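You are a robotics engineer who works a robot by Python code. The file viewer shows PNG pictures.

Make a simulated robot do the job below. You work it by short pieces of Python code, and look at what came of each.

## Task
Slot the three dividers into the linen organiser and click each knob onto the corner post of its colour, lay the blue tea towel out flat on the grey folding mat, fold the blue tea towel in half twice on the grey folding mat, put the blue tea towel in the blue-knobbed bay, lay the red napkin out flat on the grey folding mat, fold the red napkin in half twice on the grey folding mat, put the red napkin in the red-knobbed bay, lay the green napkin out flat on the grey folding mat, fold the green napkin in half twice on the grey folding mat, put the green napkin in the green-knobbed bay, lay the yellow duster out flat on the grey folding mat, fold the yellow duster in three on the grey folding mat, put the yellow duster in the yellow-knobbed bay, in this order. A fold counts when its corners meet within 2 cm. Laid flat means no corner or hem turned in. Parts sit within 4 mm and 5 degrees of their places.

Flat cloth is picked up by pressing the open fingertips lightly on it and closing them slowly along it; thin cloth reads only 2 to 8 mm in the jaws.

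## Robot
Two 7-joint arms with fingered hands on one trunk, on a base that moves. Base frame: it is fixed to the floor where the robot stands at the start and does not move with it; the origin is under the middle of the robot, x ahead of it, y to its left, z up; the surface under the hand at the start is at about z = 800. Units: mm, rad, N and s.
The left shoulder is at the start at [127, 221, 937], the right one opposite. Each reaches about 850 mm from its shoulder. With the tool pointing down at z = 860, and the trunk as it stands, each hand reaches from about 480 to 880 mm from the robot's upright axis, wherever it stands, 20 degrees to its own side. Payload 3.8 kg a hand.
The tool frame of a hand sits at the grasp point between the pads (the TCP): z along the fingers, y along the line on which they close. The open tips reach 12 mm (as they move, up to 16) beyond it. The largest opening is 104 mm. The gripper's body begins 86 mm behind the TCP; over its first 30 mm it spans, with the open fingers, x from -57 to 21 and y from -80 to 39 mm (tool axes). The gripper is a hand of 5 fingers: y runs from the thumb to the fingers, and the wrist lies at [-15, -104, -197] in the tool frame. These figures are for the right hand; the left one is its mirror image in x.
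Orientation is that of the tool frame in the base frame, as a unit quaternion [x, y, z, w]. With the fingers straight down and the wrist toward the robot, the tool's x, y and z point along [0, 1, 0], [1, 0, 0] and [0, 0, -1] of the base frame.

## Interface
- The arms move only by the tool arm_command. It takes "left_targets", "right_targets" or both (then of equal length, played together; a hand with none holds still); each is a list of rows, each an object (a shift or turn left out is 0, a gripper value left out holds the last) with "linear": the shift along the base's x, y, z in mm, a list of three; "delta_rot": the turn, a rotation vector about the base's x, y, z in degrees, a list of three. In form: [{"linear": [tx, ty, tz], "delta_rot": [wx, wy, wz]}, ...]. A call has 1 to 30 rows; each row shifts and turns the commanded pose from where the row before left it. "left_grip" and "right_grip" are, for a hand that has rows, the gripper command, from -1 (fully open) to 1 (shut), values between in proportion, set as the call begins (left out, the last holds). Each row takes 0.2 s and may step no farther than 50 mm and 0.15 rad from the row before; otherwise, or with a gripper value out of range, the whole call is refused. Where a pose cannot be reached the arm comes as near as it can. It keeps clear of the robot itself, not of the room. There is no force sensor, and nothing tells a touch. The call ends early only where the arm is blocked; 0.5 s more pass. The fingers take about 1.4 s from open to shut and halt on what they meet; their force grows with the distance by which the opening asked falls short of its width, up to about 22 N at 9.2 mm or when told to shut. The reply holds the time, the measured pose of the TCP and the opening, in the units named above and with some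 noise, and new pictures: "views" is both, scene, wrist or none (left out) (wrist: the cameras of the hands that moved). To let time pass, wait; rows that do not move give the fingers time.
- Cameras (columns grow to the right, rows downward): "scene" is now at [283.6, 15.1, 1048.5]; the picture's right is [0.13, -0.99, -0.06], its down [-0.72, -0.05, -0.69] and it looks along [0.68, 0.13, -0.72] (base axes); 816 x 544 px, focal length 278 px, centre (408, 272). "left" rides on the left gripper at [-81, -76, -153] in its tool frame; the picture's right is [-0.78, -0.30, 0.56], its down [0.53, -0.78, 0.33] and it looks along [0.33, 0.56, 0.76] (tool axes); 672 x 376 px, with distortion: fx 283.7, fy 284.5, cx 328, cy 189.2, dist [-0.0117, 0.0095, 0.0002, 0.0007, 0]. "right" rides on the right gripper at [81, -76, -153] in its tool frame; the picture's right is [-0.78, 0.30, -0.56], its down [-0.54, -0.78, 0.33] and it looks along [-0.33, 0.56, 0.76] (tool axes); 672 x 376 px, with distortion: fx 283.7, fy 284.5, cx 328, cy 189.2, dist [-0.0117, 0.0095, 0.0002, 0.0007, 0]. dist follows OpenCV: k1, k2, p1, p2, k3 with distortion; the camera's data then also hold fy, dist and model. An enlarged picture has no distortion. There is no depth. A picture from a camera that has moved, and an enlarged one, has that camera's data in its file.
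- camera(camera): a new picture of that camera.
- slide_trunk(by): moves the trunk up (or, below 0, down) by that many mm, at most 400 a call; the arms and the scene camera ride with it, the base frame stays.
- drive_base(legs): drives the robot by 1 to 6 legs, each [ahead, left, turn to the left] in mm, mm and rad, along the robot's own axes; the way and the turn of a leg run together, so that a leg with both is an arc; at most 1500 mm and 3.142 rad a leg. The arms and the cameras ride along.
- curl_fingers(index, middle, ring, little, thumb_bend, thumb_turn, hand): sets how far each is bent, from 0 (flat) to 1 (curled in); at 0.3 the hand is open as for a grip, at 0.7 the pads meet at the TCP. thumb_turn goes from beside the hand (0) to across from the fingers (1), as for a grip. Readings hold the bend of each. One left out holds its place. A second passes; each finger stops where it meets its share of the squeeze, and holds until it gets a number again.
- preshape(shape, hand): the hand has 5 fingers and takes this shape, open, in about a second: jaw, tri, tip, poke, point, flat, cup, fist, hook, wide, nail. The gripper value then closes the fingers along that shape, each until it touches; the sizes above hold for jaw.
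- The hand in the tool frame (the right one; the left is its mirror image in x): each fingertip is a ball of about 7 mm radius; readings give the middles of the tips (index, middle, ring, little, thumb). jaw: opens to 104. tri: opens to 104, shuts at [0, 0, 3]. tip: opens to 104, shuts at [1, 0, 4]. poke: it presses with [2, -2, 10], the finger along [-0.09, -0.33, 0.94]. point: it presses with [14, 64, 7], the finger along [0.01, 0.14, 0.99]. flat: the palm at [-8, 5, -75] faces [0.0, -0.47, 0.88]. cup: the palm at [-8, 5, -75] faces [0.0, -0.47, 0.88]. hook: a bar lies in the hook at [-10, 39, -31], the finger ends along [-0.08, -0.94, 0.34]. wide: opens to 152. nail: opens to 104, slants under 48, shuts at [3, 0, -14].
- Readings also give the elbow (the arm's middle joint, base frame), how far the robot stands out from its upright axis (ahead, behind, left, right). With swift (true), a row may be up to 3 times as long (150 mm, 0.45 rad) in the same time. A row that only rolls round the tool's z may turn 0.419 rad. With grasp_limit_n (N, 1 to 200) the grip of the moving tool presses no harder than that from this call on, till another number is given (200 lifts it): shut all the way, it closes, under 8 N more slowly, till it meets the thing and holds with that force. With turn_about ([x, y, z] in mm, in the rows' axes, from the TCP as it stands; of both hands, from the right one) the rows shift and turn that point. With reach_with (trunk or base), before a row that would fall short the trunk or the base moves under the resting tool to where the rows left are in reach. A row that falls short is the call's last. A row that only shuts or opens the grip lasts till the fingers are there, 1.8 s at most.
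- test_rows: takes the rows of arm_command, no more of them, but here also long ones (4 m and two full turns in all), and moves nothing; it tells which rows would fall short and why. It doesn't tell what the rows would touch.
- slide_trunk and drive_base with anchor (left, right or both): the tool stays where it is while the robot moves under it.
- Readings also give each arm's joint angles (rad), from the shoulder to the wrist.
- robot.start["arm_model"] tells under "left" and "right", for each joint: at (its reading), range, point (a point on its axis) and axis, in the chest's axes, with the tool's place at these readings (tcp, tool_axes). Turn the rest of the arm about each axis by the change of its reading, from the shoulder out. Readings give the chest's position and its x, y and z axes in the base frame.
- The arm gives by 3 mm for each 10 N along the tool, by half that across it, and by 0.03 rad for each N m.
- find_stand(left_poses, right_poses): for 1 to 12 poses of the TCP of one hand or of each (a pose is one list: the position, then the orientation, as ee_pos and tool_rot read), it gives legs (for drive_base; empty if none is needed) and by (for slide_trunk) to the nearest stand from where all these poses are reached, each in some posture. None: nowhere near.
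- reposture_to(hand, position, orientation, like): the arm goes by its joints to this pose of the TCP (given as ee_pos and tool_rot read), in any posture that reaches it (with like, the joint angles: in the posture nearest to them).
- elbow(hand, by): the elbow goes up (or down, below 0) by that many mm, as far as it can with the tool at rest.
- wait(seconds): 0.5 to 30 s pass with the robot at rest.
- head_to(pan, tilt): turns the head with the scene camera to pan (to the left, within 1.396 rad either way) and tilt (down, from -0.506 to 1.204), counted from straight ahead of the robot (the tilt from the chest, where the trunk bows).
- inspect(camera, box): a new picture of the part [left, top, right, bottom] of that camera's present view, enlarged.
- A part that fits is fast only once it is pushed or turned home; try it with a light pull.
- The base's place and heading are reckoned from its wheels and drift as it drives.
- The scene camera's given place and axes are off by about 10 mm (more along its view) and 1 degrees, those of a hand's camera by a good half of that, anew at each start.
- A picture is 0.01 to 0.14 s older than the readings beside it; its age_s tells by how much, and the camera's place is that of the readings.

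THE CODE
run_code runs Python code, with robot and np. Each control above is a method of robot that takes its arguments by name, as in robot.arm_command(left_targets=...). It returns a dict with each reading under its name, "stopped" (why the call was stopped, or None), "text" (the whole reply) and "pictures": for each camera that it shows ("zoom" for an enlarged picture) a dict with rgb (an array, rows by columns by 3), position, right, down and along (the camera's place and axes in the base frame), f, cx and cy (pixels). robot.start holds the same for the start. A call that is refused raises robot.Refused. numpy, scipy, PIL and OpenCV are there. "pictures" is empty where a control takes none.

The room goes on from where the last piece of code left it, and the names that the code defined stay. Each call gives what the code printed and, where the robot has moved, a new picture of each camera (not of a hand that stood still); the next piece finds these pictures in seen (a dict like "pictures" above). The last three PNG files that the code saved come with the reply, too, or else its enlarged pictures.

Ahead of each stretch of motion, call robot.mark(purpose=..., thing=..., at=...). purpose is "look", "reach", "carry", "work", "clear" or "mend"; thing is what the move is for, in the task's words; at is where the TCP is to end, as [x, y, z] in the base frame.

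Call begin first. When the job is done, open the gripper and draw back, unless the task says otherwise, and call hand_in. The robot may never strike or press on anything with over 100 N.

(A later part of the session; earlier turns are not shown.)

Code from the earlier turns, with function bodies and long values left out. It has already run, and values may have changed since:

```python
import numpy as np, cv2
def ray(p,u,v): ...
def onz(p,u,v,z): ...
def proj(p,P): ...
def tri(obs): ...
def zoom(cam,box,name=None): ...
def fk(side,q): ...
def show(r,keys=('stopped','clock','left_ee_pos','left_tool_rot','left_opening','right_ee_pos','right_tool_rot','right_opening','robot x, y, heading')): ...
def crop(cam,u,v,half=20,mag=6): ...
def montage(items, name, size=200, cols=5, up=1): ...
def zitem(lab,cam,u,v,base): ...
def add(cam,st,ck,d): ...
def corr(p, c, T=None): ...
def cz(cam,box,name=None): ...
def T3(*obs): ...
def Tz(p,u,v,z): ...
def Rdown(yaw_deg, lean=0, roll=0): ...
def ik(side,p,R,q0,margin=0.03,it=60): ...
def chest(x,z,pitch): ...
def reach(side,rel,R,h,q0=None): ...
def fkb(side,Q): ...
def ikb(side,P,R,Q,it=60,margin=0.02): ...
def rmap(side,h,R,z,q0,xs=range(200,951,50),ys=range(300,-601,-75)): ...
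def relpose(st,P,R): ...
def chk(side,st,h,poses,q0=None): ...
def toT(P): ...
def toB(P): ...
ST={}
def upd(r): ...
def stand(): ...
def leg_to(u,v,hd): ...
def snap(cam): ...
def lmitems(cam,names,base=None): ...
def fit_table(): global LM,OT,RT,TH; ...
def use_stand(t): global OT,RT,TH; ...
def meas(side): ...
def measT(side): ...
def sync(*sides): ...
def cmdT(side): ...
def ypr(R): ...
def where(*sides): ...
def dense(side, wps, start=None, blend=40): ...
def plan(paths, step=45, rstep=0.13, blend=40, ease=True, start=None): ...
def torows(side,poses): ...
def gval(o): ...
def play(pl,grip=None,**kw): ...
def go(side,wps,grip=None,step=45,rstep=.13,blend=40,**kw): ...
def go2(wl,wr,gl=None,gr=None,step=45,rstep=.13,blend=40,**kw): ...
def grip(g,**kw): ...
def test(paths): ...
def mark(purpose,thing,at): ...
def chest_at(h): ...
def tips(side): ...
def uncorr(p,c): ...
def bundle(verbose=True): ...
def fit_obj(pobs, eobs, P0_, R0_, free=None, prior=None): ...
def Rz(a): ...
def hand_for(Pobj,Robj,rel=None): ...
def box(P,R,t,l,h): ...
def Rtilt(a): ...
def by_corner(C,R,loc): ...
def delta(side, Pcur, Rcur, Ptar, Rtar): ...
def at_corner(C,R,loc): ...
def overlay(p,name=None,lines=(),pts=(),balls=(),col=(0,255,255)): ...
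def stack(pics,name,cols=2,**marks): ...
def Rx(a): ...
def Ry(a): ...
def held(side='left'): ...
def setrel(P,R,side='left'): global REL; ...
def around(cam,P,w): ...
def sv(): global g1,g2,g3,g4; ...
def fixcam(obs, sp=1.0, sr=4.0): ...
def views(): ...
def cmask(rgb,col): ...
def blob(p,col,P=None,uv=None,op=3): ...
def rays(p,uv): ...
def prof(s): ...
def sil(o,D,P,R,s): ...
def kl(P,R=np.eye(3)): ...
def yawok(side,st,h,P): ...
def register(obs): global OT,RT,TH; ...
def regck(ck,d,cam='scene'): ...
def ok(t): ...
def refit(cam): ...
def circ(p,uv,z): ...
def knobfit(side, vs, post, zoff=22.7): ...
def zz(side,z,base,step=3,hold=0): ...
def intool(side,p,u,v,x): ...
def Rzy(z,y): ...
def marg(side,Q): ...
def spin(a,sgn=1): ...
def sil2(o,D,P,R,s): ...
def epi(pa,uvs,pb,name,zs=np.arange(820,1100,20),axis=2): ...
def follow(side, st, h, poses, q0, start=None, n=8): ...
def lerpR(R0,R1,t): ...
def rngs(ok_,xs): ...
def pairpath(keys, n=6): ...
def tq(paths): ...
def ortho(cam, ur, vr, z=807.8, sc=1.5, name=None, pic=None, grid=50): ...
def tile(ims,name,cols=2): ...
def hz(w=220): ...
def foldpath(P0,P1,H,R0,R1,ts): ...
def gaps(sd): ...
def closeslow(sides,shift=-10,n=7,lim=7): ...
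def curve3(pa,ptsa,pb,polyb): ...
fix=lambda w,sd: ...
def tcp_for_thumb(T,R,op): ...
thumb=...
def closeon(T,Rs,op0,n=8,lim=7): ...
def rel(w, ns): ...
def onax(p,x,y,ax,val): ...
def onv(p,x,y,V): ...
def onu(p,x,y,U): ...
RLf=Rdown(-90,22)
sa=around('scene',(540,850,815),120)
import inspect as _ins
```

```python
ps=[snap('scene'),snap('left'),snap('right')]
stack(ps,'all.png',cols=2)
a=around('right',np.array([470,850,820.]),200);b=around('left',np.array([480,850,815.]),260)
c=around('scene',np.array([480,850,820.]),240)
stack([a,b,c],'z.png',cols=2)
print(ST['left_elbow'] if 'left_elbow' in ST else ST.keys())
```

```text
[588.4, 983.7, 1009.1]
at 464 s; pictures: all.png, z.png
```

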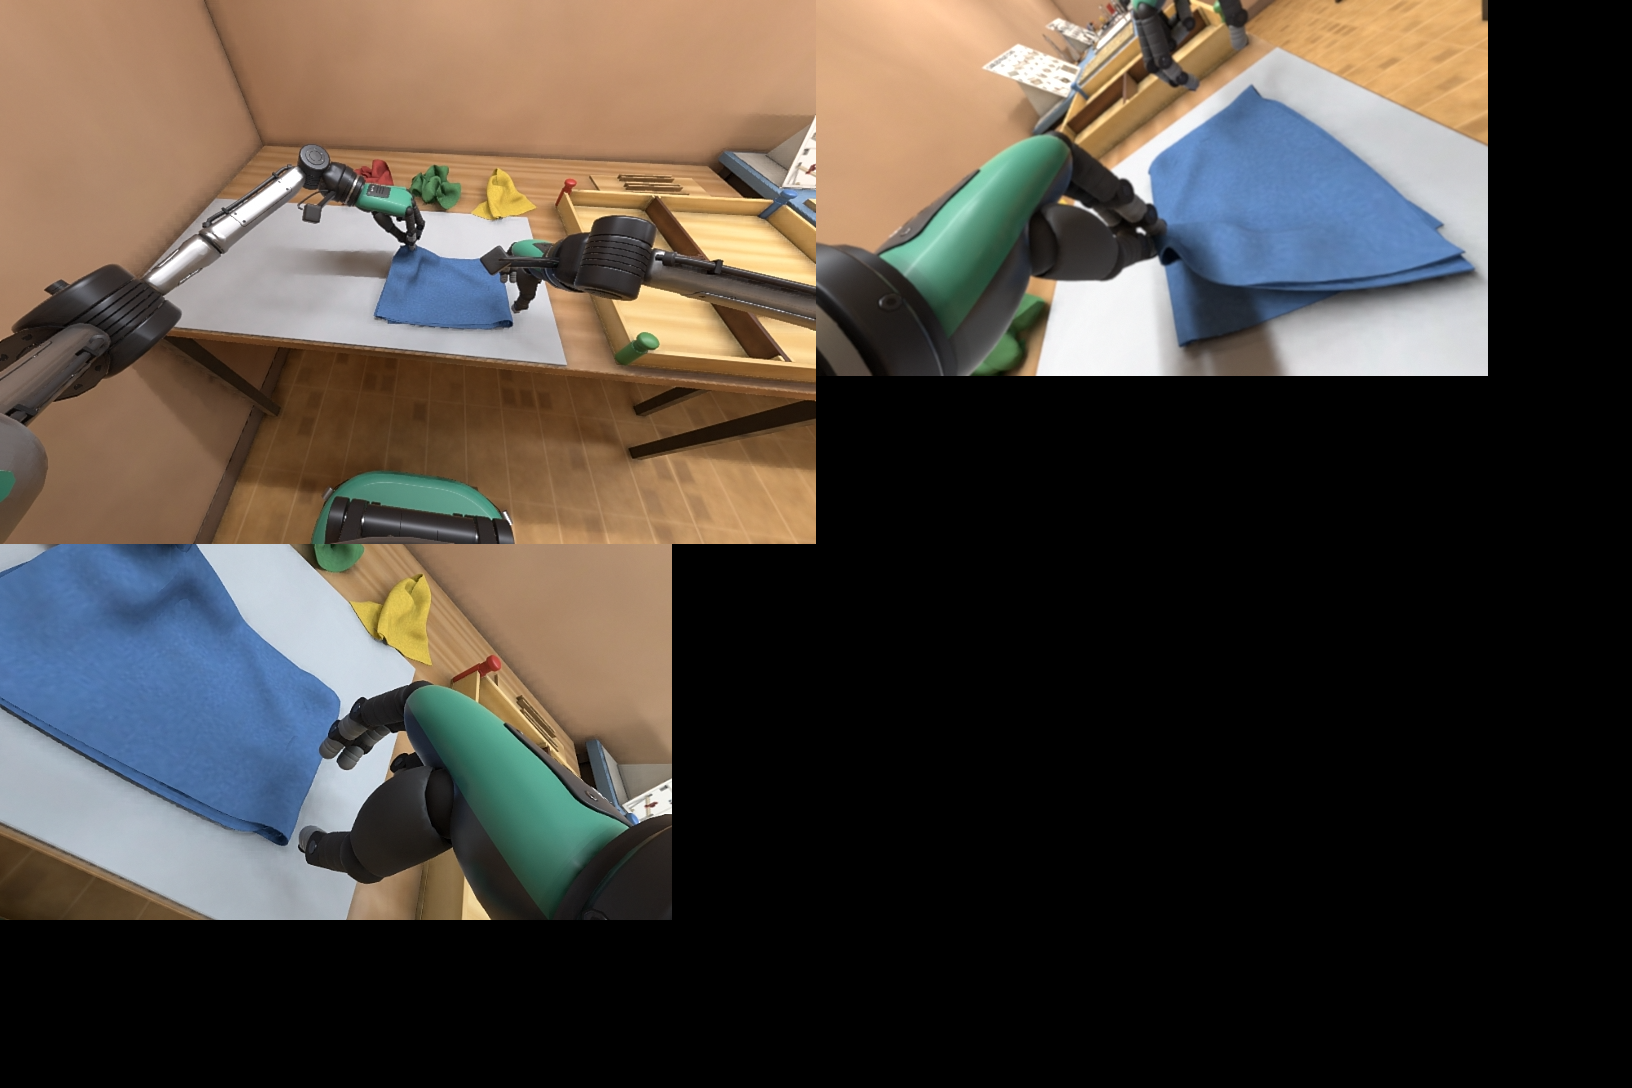

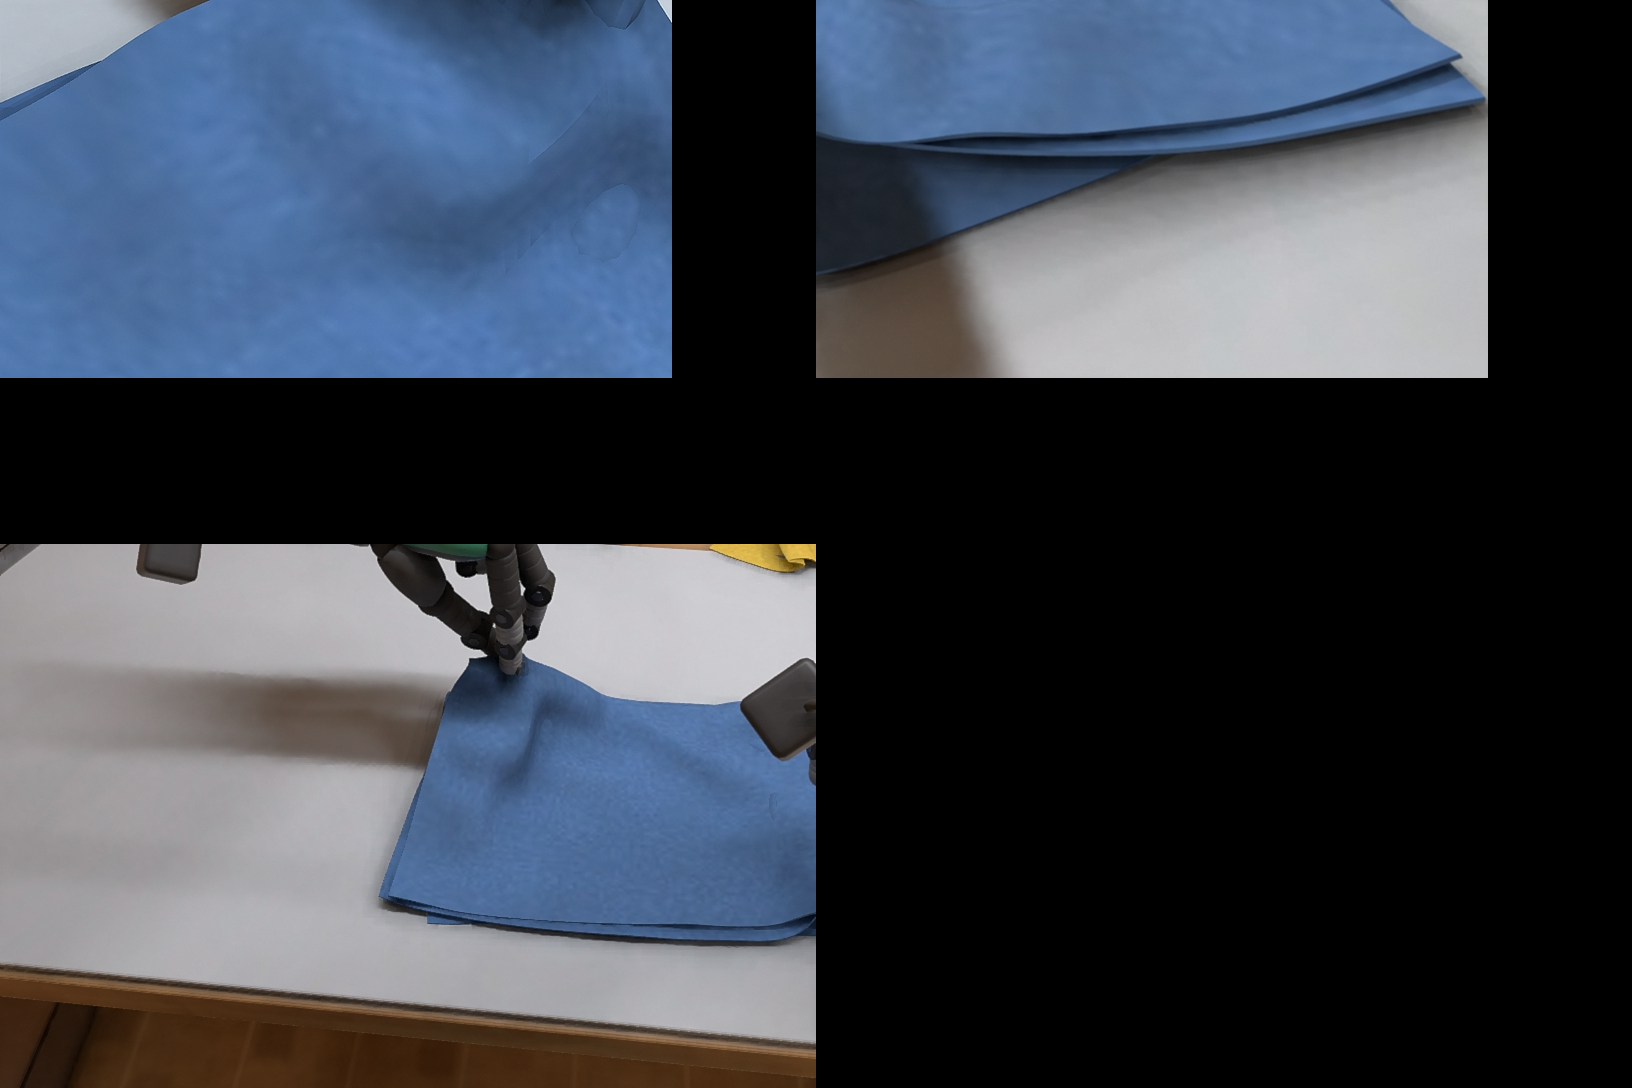

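```python
print(T3((b,645,57),(c,389,353)));print(T3((b,668,100),(c,380,352)))
for x,y in [(668,100),(560,122),(450,143),(330,154),(200,155),(90,147)]:
    print(x,y,[np.round(onv(b,x,y,vv),1) for vv in (835,845,855)])
for x,y in [(380,352),(395,314),(410,273),(423,234),(432,200),(445,152)]:
    print(x,y,[np.round(Tz(c,x,y,zz),1) for zz in (812,830,850)])
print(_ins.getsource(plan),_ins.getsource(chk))
print(ST['left_joints'] if 'left_joints' in ST else list(ST.keys()))
```

```text
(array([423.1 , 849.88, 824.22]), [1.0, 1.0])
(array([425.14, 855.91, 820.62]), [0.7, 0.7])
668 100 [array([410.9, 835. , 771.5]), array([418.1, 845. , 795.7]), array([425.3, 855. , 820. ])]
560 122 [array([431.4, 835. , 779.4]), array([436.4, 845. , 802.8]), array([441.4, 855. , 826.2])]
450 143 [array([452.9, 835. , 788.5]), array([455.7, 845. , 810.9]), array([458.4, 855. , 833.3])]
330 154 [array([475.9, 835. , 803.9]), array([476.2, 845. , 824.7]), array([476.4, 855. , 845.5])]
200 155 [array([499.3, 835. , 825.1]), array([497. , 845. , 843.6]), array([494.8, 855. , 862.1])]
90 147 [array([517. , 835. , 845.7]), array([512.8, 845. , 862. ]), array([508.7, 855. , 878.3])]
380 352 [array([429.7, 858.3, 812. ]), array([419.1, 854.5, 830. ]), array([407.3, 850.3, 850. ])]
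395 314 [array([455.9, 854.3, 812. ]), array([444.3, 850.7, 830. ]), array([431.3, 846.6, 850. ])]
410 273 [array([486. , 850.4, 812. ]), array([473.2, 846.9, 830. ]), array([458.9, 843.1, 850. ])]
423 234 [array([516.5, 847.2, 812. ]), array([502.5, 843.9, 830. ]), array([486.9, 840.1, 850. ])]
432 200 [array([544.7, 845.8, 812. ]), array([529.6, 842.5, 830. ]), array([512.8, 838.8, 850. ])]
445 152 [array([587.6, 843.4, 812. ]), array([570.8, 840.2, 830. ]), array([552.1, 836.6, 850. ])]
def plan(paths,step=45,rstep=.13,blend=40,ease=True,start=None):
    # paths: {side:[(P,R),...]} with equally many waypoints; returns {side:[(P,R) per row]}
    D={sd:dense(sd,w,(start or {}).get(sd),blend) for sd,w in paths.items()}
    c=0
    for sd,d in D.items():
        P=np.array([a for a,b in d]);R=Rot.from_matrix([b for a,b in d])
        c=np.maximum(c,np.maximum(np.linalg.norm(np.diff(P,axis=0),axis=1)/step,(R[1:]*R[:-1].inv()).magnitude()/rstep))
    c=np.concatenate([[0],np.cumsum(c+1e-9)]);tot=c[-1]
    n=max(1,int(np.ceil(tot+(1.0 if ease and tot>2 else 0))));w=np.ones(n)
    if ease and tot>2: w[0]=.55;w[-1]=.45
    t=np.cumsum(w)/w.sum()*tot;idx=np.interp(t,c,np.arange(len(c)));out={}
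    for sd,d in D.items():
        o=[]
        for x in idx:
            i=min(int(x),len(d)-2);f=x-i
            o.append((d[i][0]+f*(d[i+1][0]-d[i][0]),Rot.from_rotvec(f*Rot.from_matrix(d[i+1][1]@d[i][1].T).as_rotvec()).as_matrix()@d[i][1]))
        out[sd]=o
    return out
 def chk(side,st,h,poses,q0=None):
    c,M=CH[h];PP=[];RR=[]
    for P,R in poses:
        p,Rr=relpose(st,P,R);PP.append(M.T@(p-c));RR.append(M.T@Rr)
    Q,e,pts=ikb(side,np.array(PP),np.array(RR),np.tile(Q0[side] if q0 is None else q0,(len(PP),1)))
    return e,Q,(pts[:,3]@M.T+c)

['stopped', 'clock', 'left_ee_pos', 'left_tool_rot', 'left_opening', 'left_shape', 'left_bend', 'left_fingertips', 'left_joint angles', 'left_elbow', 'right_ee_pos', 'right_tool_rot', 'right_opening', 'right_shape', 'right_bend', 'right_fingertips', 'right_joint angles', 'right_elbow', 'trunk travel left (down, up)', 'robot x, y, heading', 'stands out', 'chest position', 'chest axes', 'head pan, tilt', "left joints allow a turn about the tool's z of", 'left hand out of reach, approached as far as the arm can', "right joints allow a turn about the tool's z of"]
at 464 s; pictures: none, as the robot has not moved
```

```python
t=np.array(ST['right_fingertips']);print(t)
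def tcp_for_fing(F,R,op): return np.array(F,float)-R@np.array([0,op/2+7,3.5])
for yaw,lean,roll in [(90,-25,0),(90,-25,-12),(90,-25,12),(75,-25,0),(75,-25,-12),(75,-30,-12),(60,-30,-12)]:
    R=Rdown(yaw,lean,roll)
    P1=tcp_for_fing([440,876,814.5],R,40);P2=tcp_for_fing([440,840,814.5],R,40)
    print(yaw,lean,roll,np.round(R[:,2],2),np.round(P1),tq({'right':[(np.array([450,760,900.]),Rdown(55,-12)),(P1+[0,0,40],R),(P1,R),(P2,R)]}))
```

```text
[[  8.   30.3   4.5]
 [ -7.2  29.1   4.3]
 [-24.7  -6.5 -55.7]
 [-37.   -8.5 -62. ]
 [  0.1 -30.8   2.8]]
90 -25 0 [-0.   -0.42 -0.91] [440. 853. 829.] every row is in reach
90 -25 -12 [ 0.21 -0.41 -0.89] [439. 853. 829.] every row is in reach
90 -25 12 [-0.21 -0.41 -0.89] [441. 853. 829.] every row is in reach
75 -25 0 [-0.11 -0.41 -0.91] [434. 854. 829.] every row is in reach
75 -25 -12 [ 0.09 -0.45 -0.89] [433. 854. 829.] every row is in reach
75 -30 -12 [ 0.07 -0.53 -0.85] [434. 855. 831.] every row is in reach
60 -30 -12 [-0.06 -0.53 -0.85] [429. 858. 831.] every row is in reach
at 464 s; pictures: scene
```

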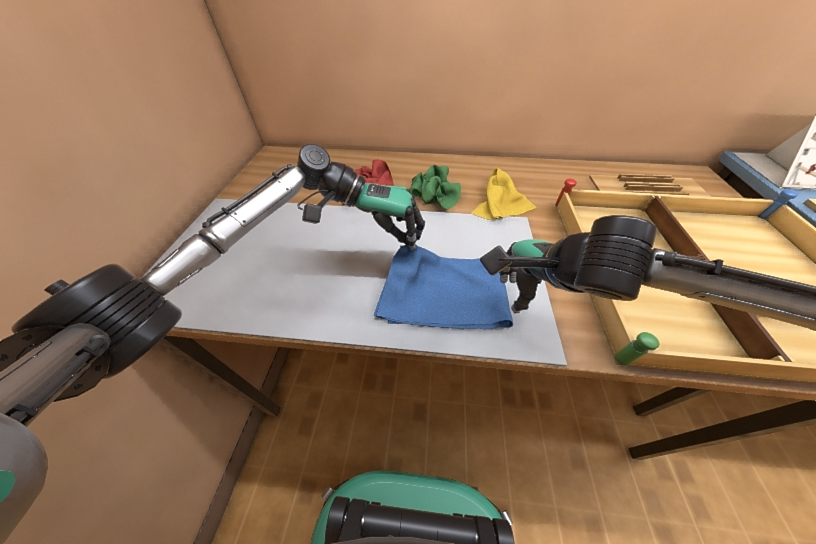

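```python
Rr=Rdown(90,-28,-6)
P1=tcp_for_fing([441,872,815],Rr,50)
mark('mend','blue tea towel',P1)
wr=[(np.array([440,750,895.]),Rdown(55,-14,-3)),(P1+[0,8,45],Rr),(P1,Rr)]
print(tq({'right':wr}))
r=go('right',wr,grip=50,blend=30)
print(np.round(toT(tips('right')),1),gaps('left'))
b=around('left',np.array([450,860,820.]),200);c=around('scene',np.array([450,850,820.]),200);a=around('right',np.array([440,850,820.]),200)
stack([a,b,c,snap('scene')],'z.png',cols=2)
```

```text
every row is in reach
[[431.  871.  814. ]
 [447.1 871.8 816.5]
 [457.5 866.7 887.7]
 [469.1 868.4 895.3]
 [438.8 814.5 846.1]] [14.1  9.9]
at 467 s; pictures: scene, right, z.png
```

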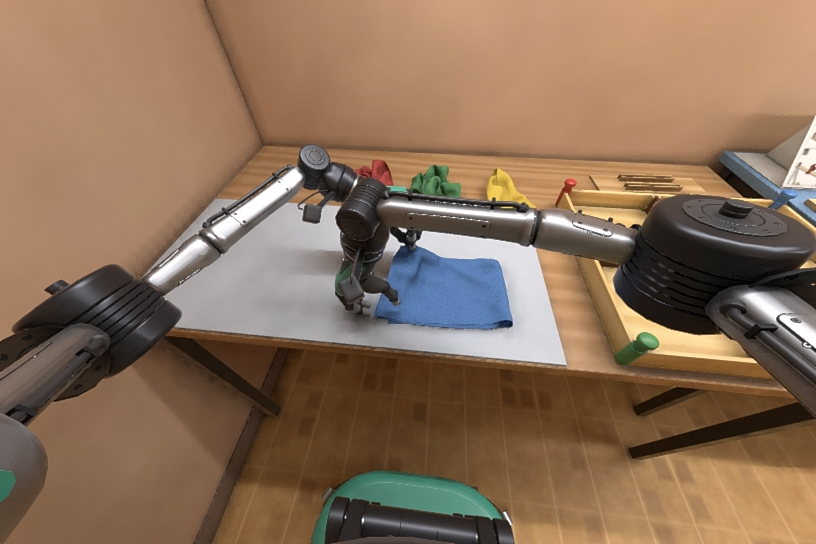

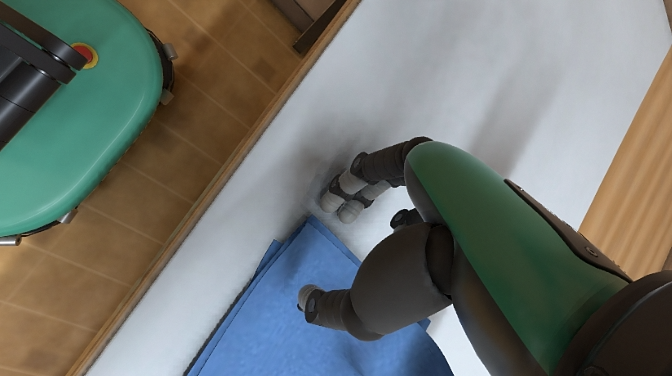

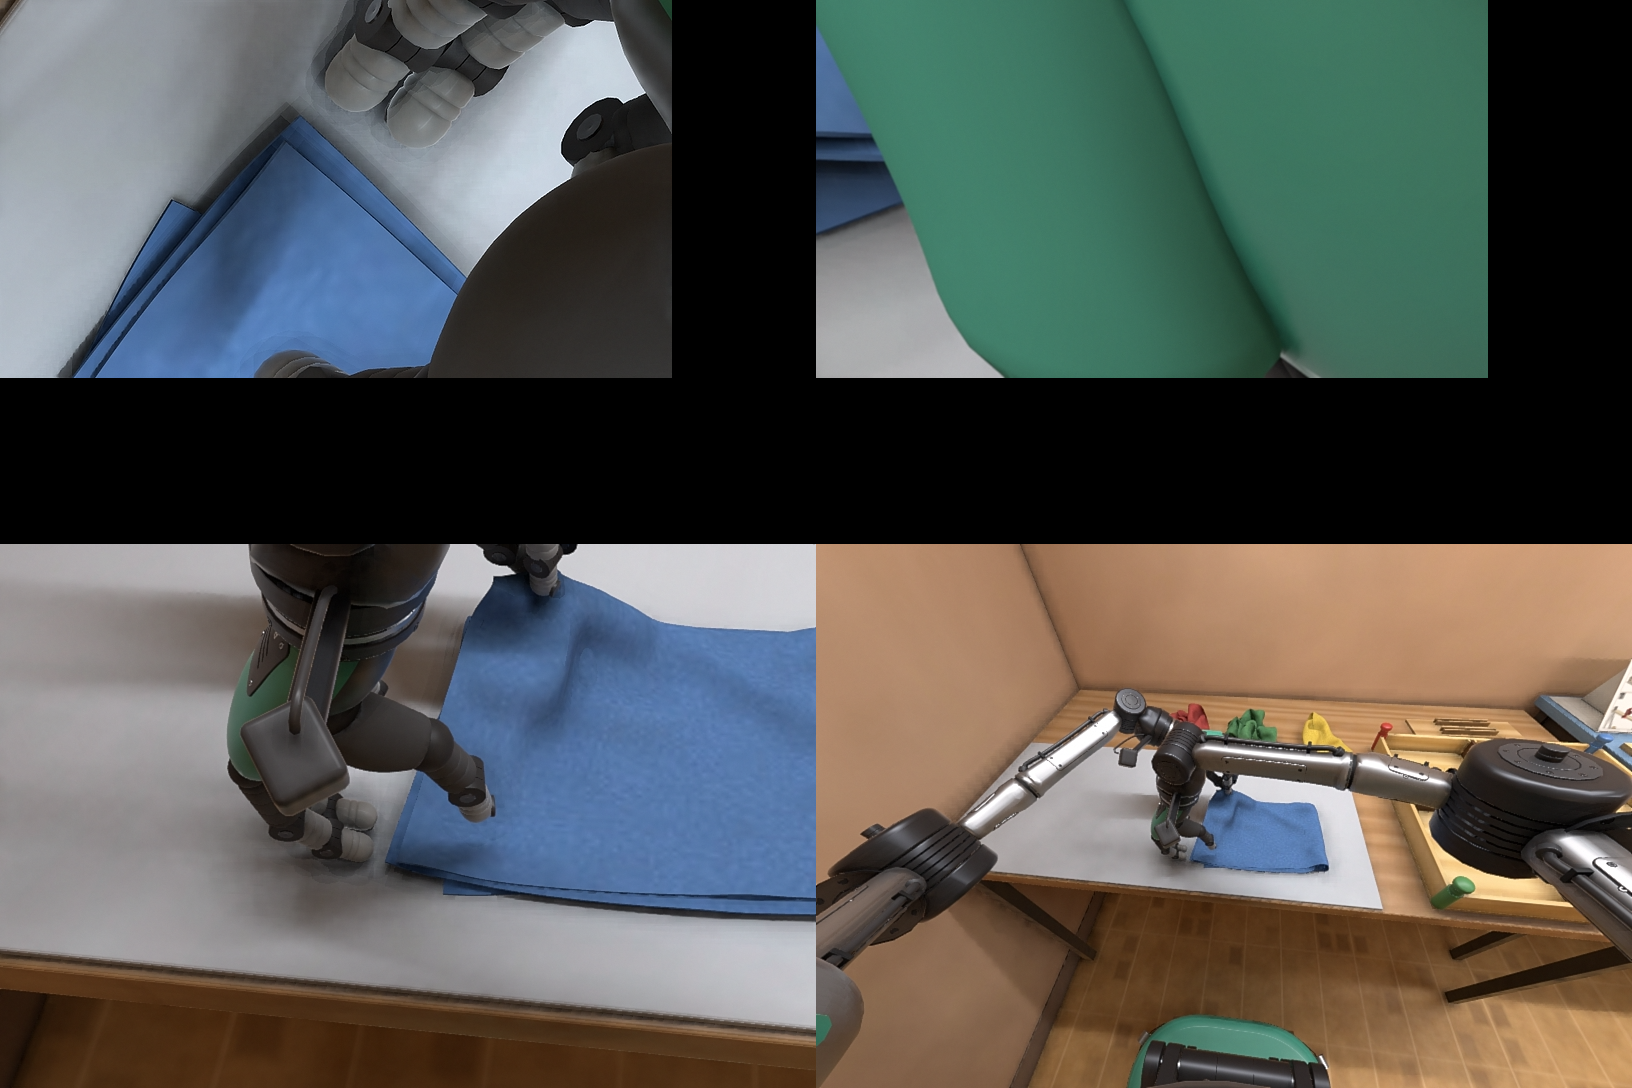

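```python
print(T3((a,301,117),(c,386,318)),T3((a,287,141),(c,396,319)),T3((a,171,200),(c,443,350)))
print(T3((a,352,82),(c,360,303)), np.round(toT(tips('right'))[0],1))
```

```text
(array([427.2 , 858.2 , 814.46]), [0.8, 0.8]) (array([426.04, 852.69, 816.96]), [0.4, 0.4]) (array([415.66, 829.72, 809.69]), [0.9, 0.9])
(array([425.2 , 868.5 , 829.14]), [0.8, 0.8]) [431. 871. 814.]
at 467 s; pictures: none, as the robot has not moved
```

```python
mark('mend','blue tea towel',[564,808,903])
w=[(np.array([564,808,903.]),Rdown(-100,22))]
print(tq({'left':w}))
r=go('left',w,step=15)
print(gaps('left'))
c=around('scene',np.array([450,850,820.]),200);a=around('right',np.array([440,850,820.]),200)
stack([a,c,snap('left'),snap('right')],'z.png',cols=2)
```

```text
every row is in reach
[14.1  9.9]
at 469 s; pictures: scene, left, z.png
```

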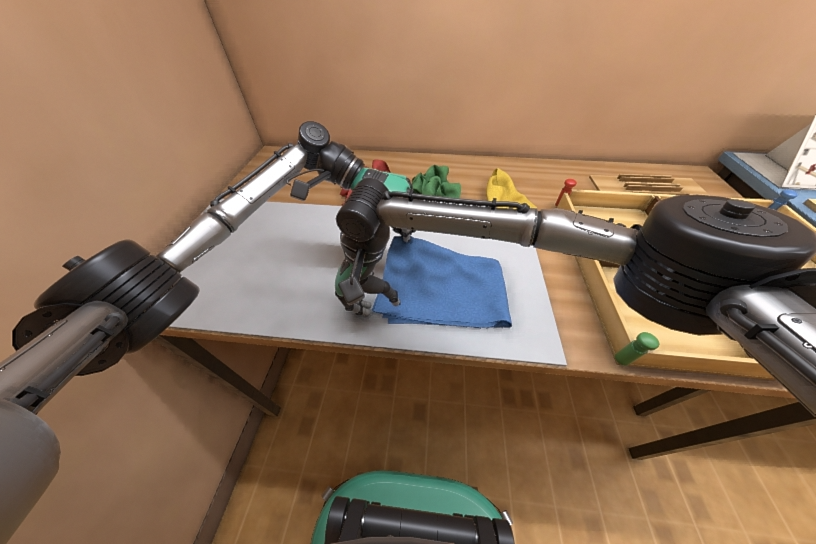

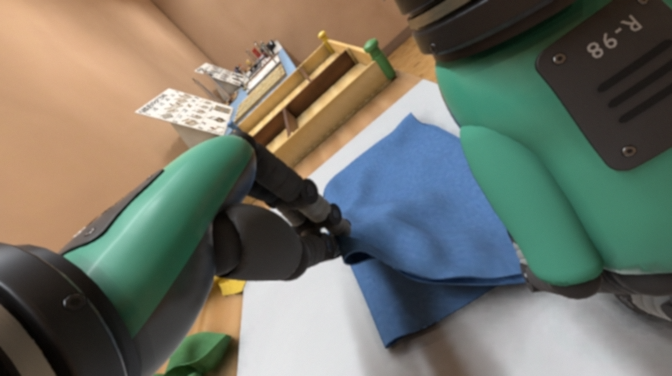

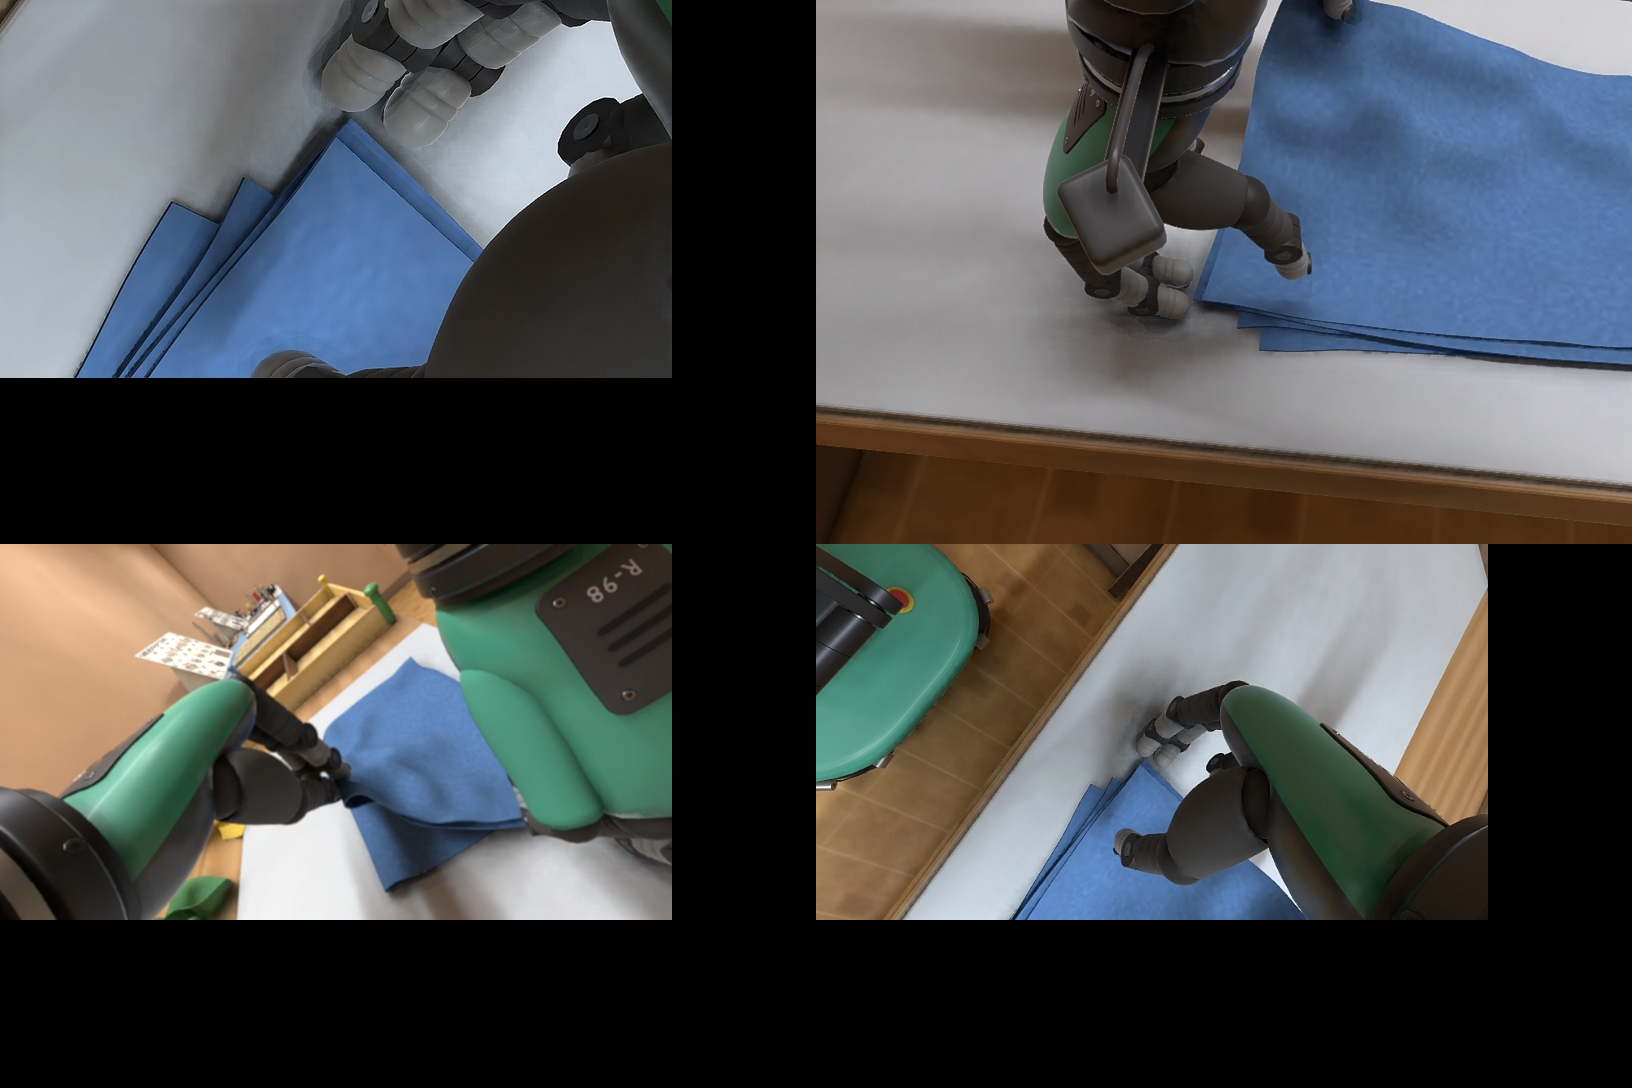

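```python
print(T3((a,352,118),(c,382,302)),T3((a,337,136),(c,392,303)),T3((a,243,177),(c,422,327)),T3((a,171,201),(c,444,350)))
for t in np.linspace(0,1,5):
    x,y=352+t*131,118+t*130
    best=min((T3((a,x,y),(c,382+s*21,302-s*72)) for s in np.linspace(-.1,1.5,161)),key=lambda q:sum(q[1]))
    print(best)
```

```text
(array([447.94, 866.01, 794.66]), [0.5, 0.5]) (array([445.25, 860.17, 798.71]), [0.7, 0.7]) (array([425.14, 841.08, 812.48]), [0.9, 0.9]) (array([415.73, 829.3 , 809.98]), [0.7, 0.7])
(array([449.04, 866.53, 791.64]), [0.0, 0.0])
(array([457.36, 864.18, 798.79]), [0.0, 0.0])
(array([465.39, 861.9 , 805.75]), [0.0, 0.0])
(array([472.91, 859.65, 812.85]), [0.1, 0.1])
(array([480.88, 857.53, 819.07]), [0.0, 0.0])
at 469 s; pictures: none, as the robot has not moved
```

```python
b=cz('left',[380,210,560,311]);c=around('scene',np.array([470,850,830.]),130)
stack([b,c],'z.png',cols=2)
```

```text
at 469 s; pictures: z.png
```

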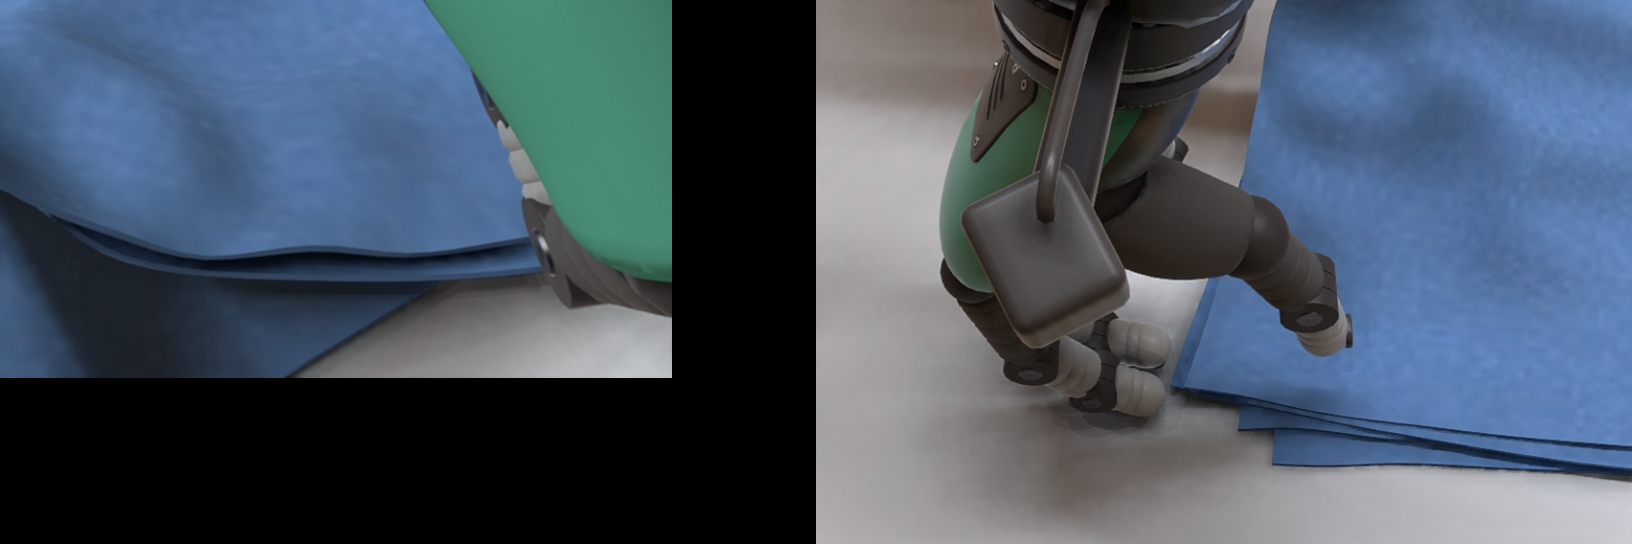

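```python
E=curve3(b,[(535,272),(450,280),(350,281),(250,279),(150,268)],c,np.array([(355,386),(389,280),(425,185),(440,100),(458,10)],float))
print('lower end edge',[np.round(Tz(b,x,y,809),1) for x,y in [(435,287),(290,376)]])
print('finger',T3((b,535,190),(c,325,345)))
print([np.round(Tz(c,x,y,z),1) for x,y,z in [(355,386,815),(355,386,825),(422,429,811),(457,464,808)]])
```

```text
(535, 272) [  0. 401. 248.] [481.8 855.8 827.8]
(450, 280) [  0. 416. 209.] [493.2 852.7 833.9]
(350, 281) [  0. 429. 160.] [505.7 849.6 843.7]
(250, 279) [  0. 439. 107.] [517.8 847.6 856.1]
(150, 268) [  0. 449.  55.] [528.6 845.1 869.2]
lower end edge [array([494.7, 839.3, 809. ]), array([526.4, 838.9, 809. ])]
finger (array([459.8 , 860.77, 827.8 ]), [19.6, 19.6])
[array([437.4, 863.7, 815. ]), array([431.2, 861.5, 825. ]), array([426.7, 841.4, 811. ]), array([417.5, 829.4, 808. ])]
at 469 s; pictures: none, as the robot has not moved
```

```python
Ra=Rdown(90,-28,-17);Rb=Rdown(90,-28,-6)
Pl,Rl=cmdT('left');Rl2=Rdown(-106,22)
wr=[(tcp_for_fing([452,878,815.5],Rdown(90,-28,-9),50),Rdown(90,-28,-9)),(tcp_for_fing([485,874,816.3],Ra,50),Ra),(tcp_for_fing([485,849,816.3],Ra,50),Ra),(tcp_for_fing([483,838,824],Ra,50),Ra)]
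wl=[(Pl,Rdown(-103,22)),(Pl,Rl2),(Pl,Rl2),(Pl,Rl2)]
print(tq({'left':wl,'right':wr}))
mark('mend','blue tea towel',wr[-1][0])
r=go2(wl,wr,step=14,rstep=.08,blend=5)
print(np.round(toT(tips('right')),1),gaps('left'))
c=around('scene',np.array([450,850,820.]),160);a=around('right',np.array([450,850,820.]),220)
stack([a,c,snap('left'),snap('right')],'z.png',cols=2)
```

```text
every row is in reach
[[475.6 837.5 820.6]
 [491.2 838.4 826.7]
 [489.9 833.5 898.5]
 [499.9 836.2 908. ]
 [483.4 780.3 854.7]] [12.9  9.6]
at 471 s; pictures: scene, right, left, z.png
```

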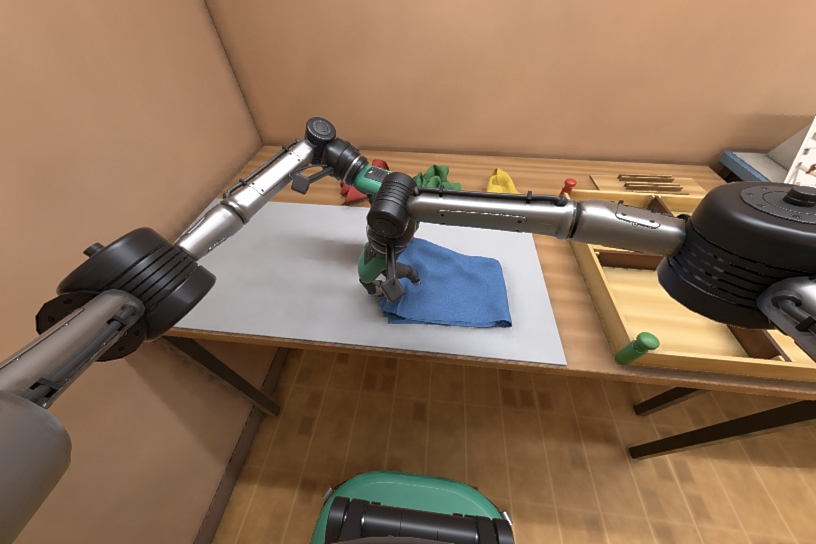

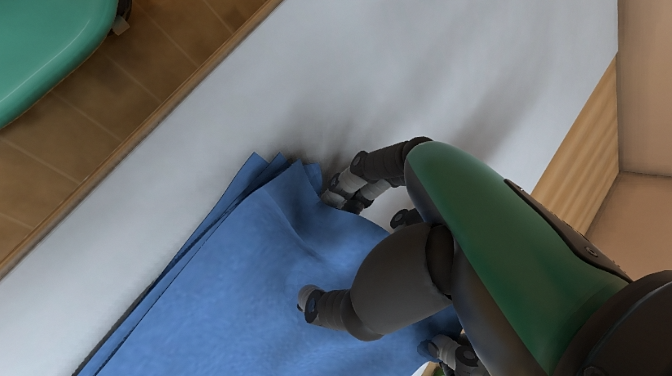

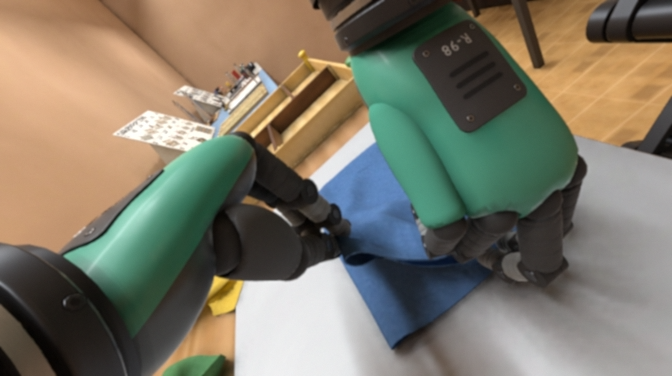

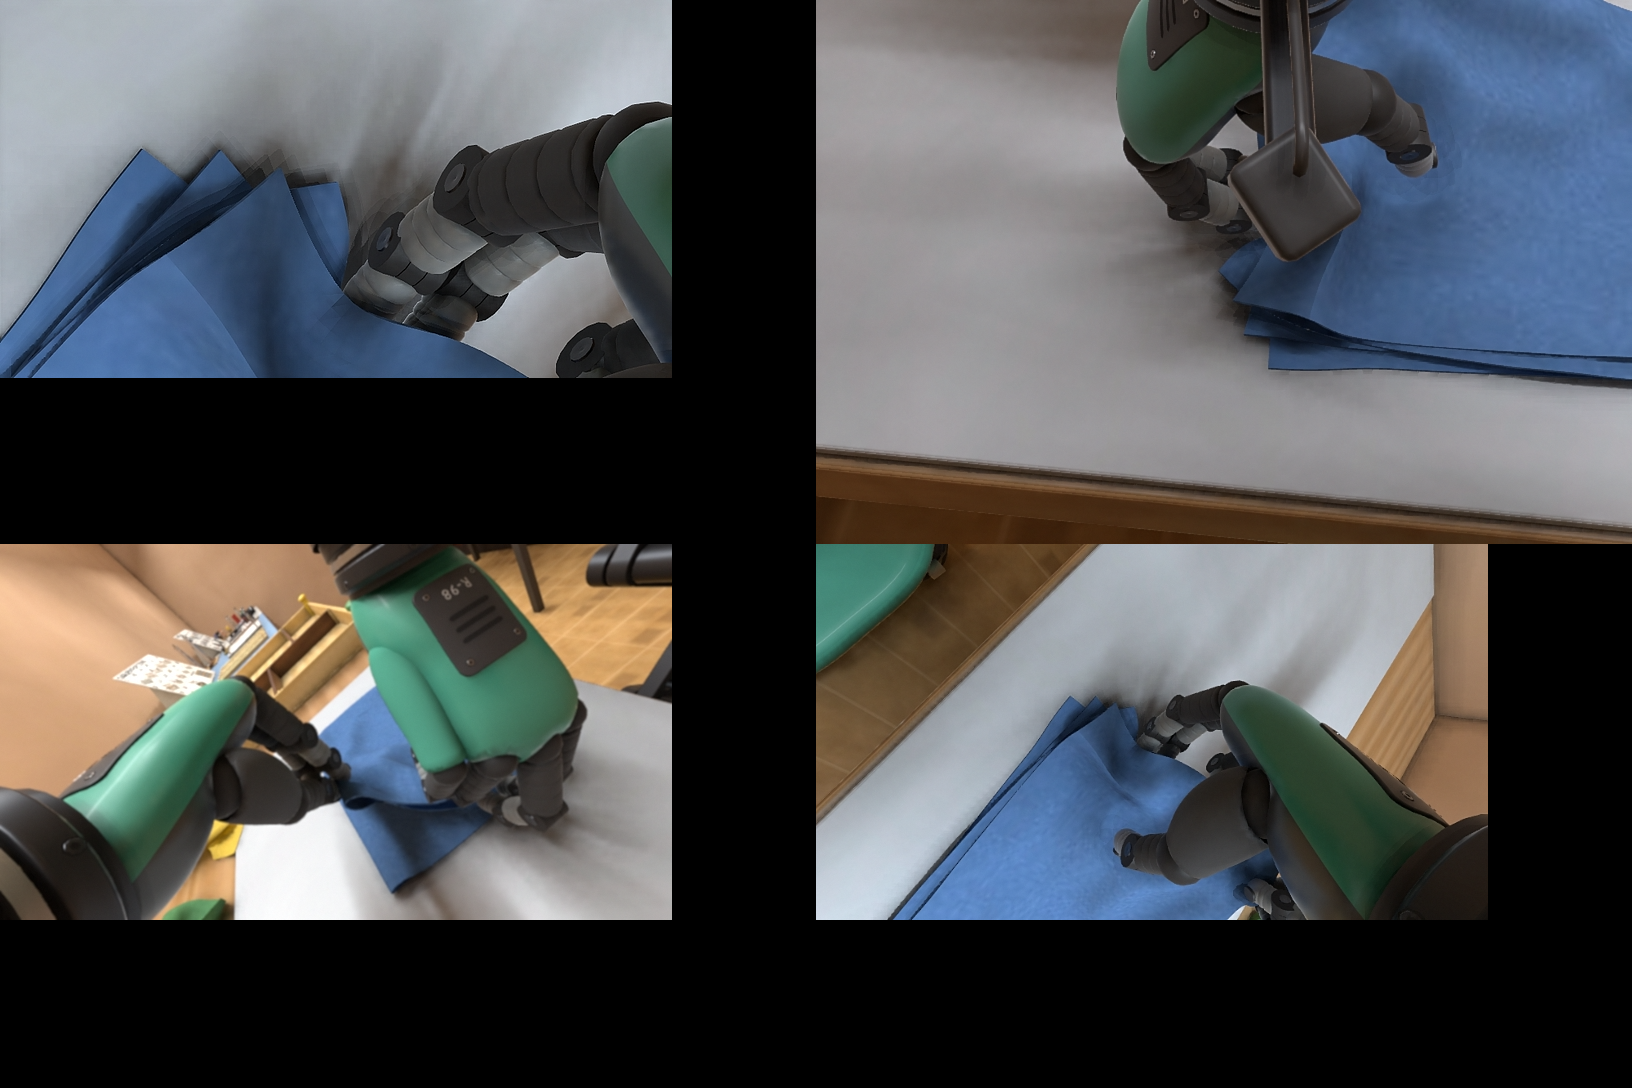

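```python
b=cz('left',[400,215,560,305]);b2=cz('left',[290,190,430,269]);a=cz('right',[280,150,400,217])
stack([a,b,b2],'z.png',cols=2)
```

```text
at 471 s; pictures: z.png
```

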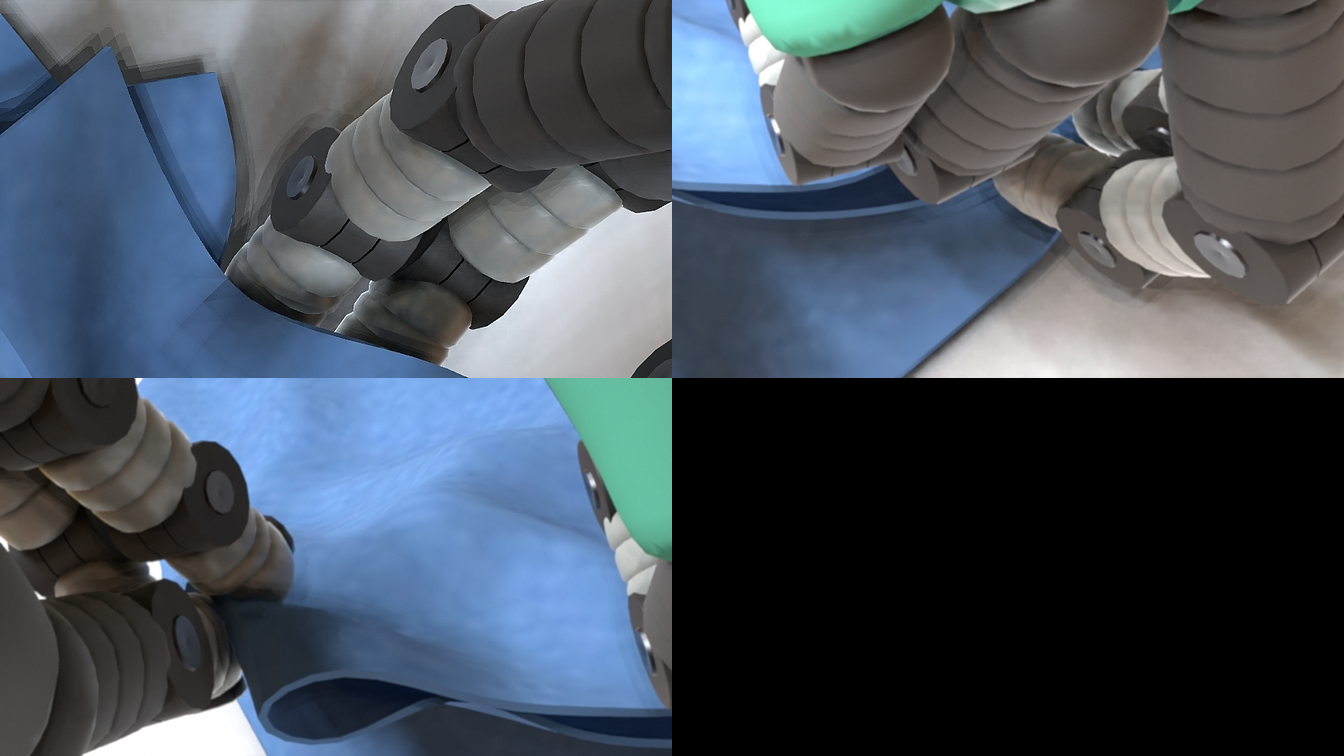

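```python
print(ST['right_bend'])
mark('mend','blue tea towel',tcp_for_fing([505,866,822],Ra,50))
r=upd(robot.curl_fingers(thumb_bend=0.1,hand='right'))
wr=[(tcp_for_fing([488,864,821],Ra,50),Ra),(tcp_for_fing([507,868,822],Ra,50),Ra)]
print(tq({'right':wr}))
r=go('right',wr,step=16,blend=8)
print(np.round(toT(tips('right')),1),gaps('left'),ST['right_bend'])
c=around('scene',np.array([480,850,820.]),160);a=around('right',np.array([500,850,820.]),220)
stack([a,c,cz('left',[300,170,600,338])],'z.png',cols=2)
```

```text
[0.5, 0.51, 0.95, 0.96, 0.51, 1.0]
every row is in reach
[[499.2 866.9 818.2]
 [514.8 867.9 824.2]
 [513.6 863.2 896.1]
 [523.6 866.  905.5]
 [509.9 778.6 880.5]] [12.9  9.6] [0.5, 0.51, 0.95, 0.96, 0.05, 1.0]
at 473 s; pictures: scene, right, z.png
```

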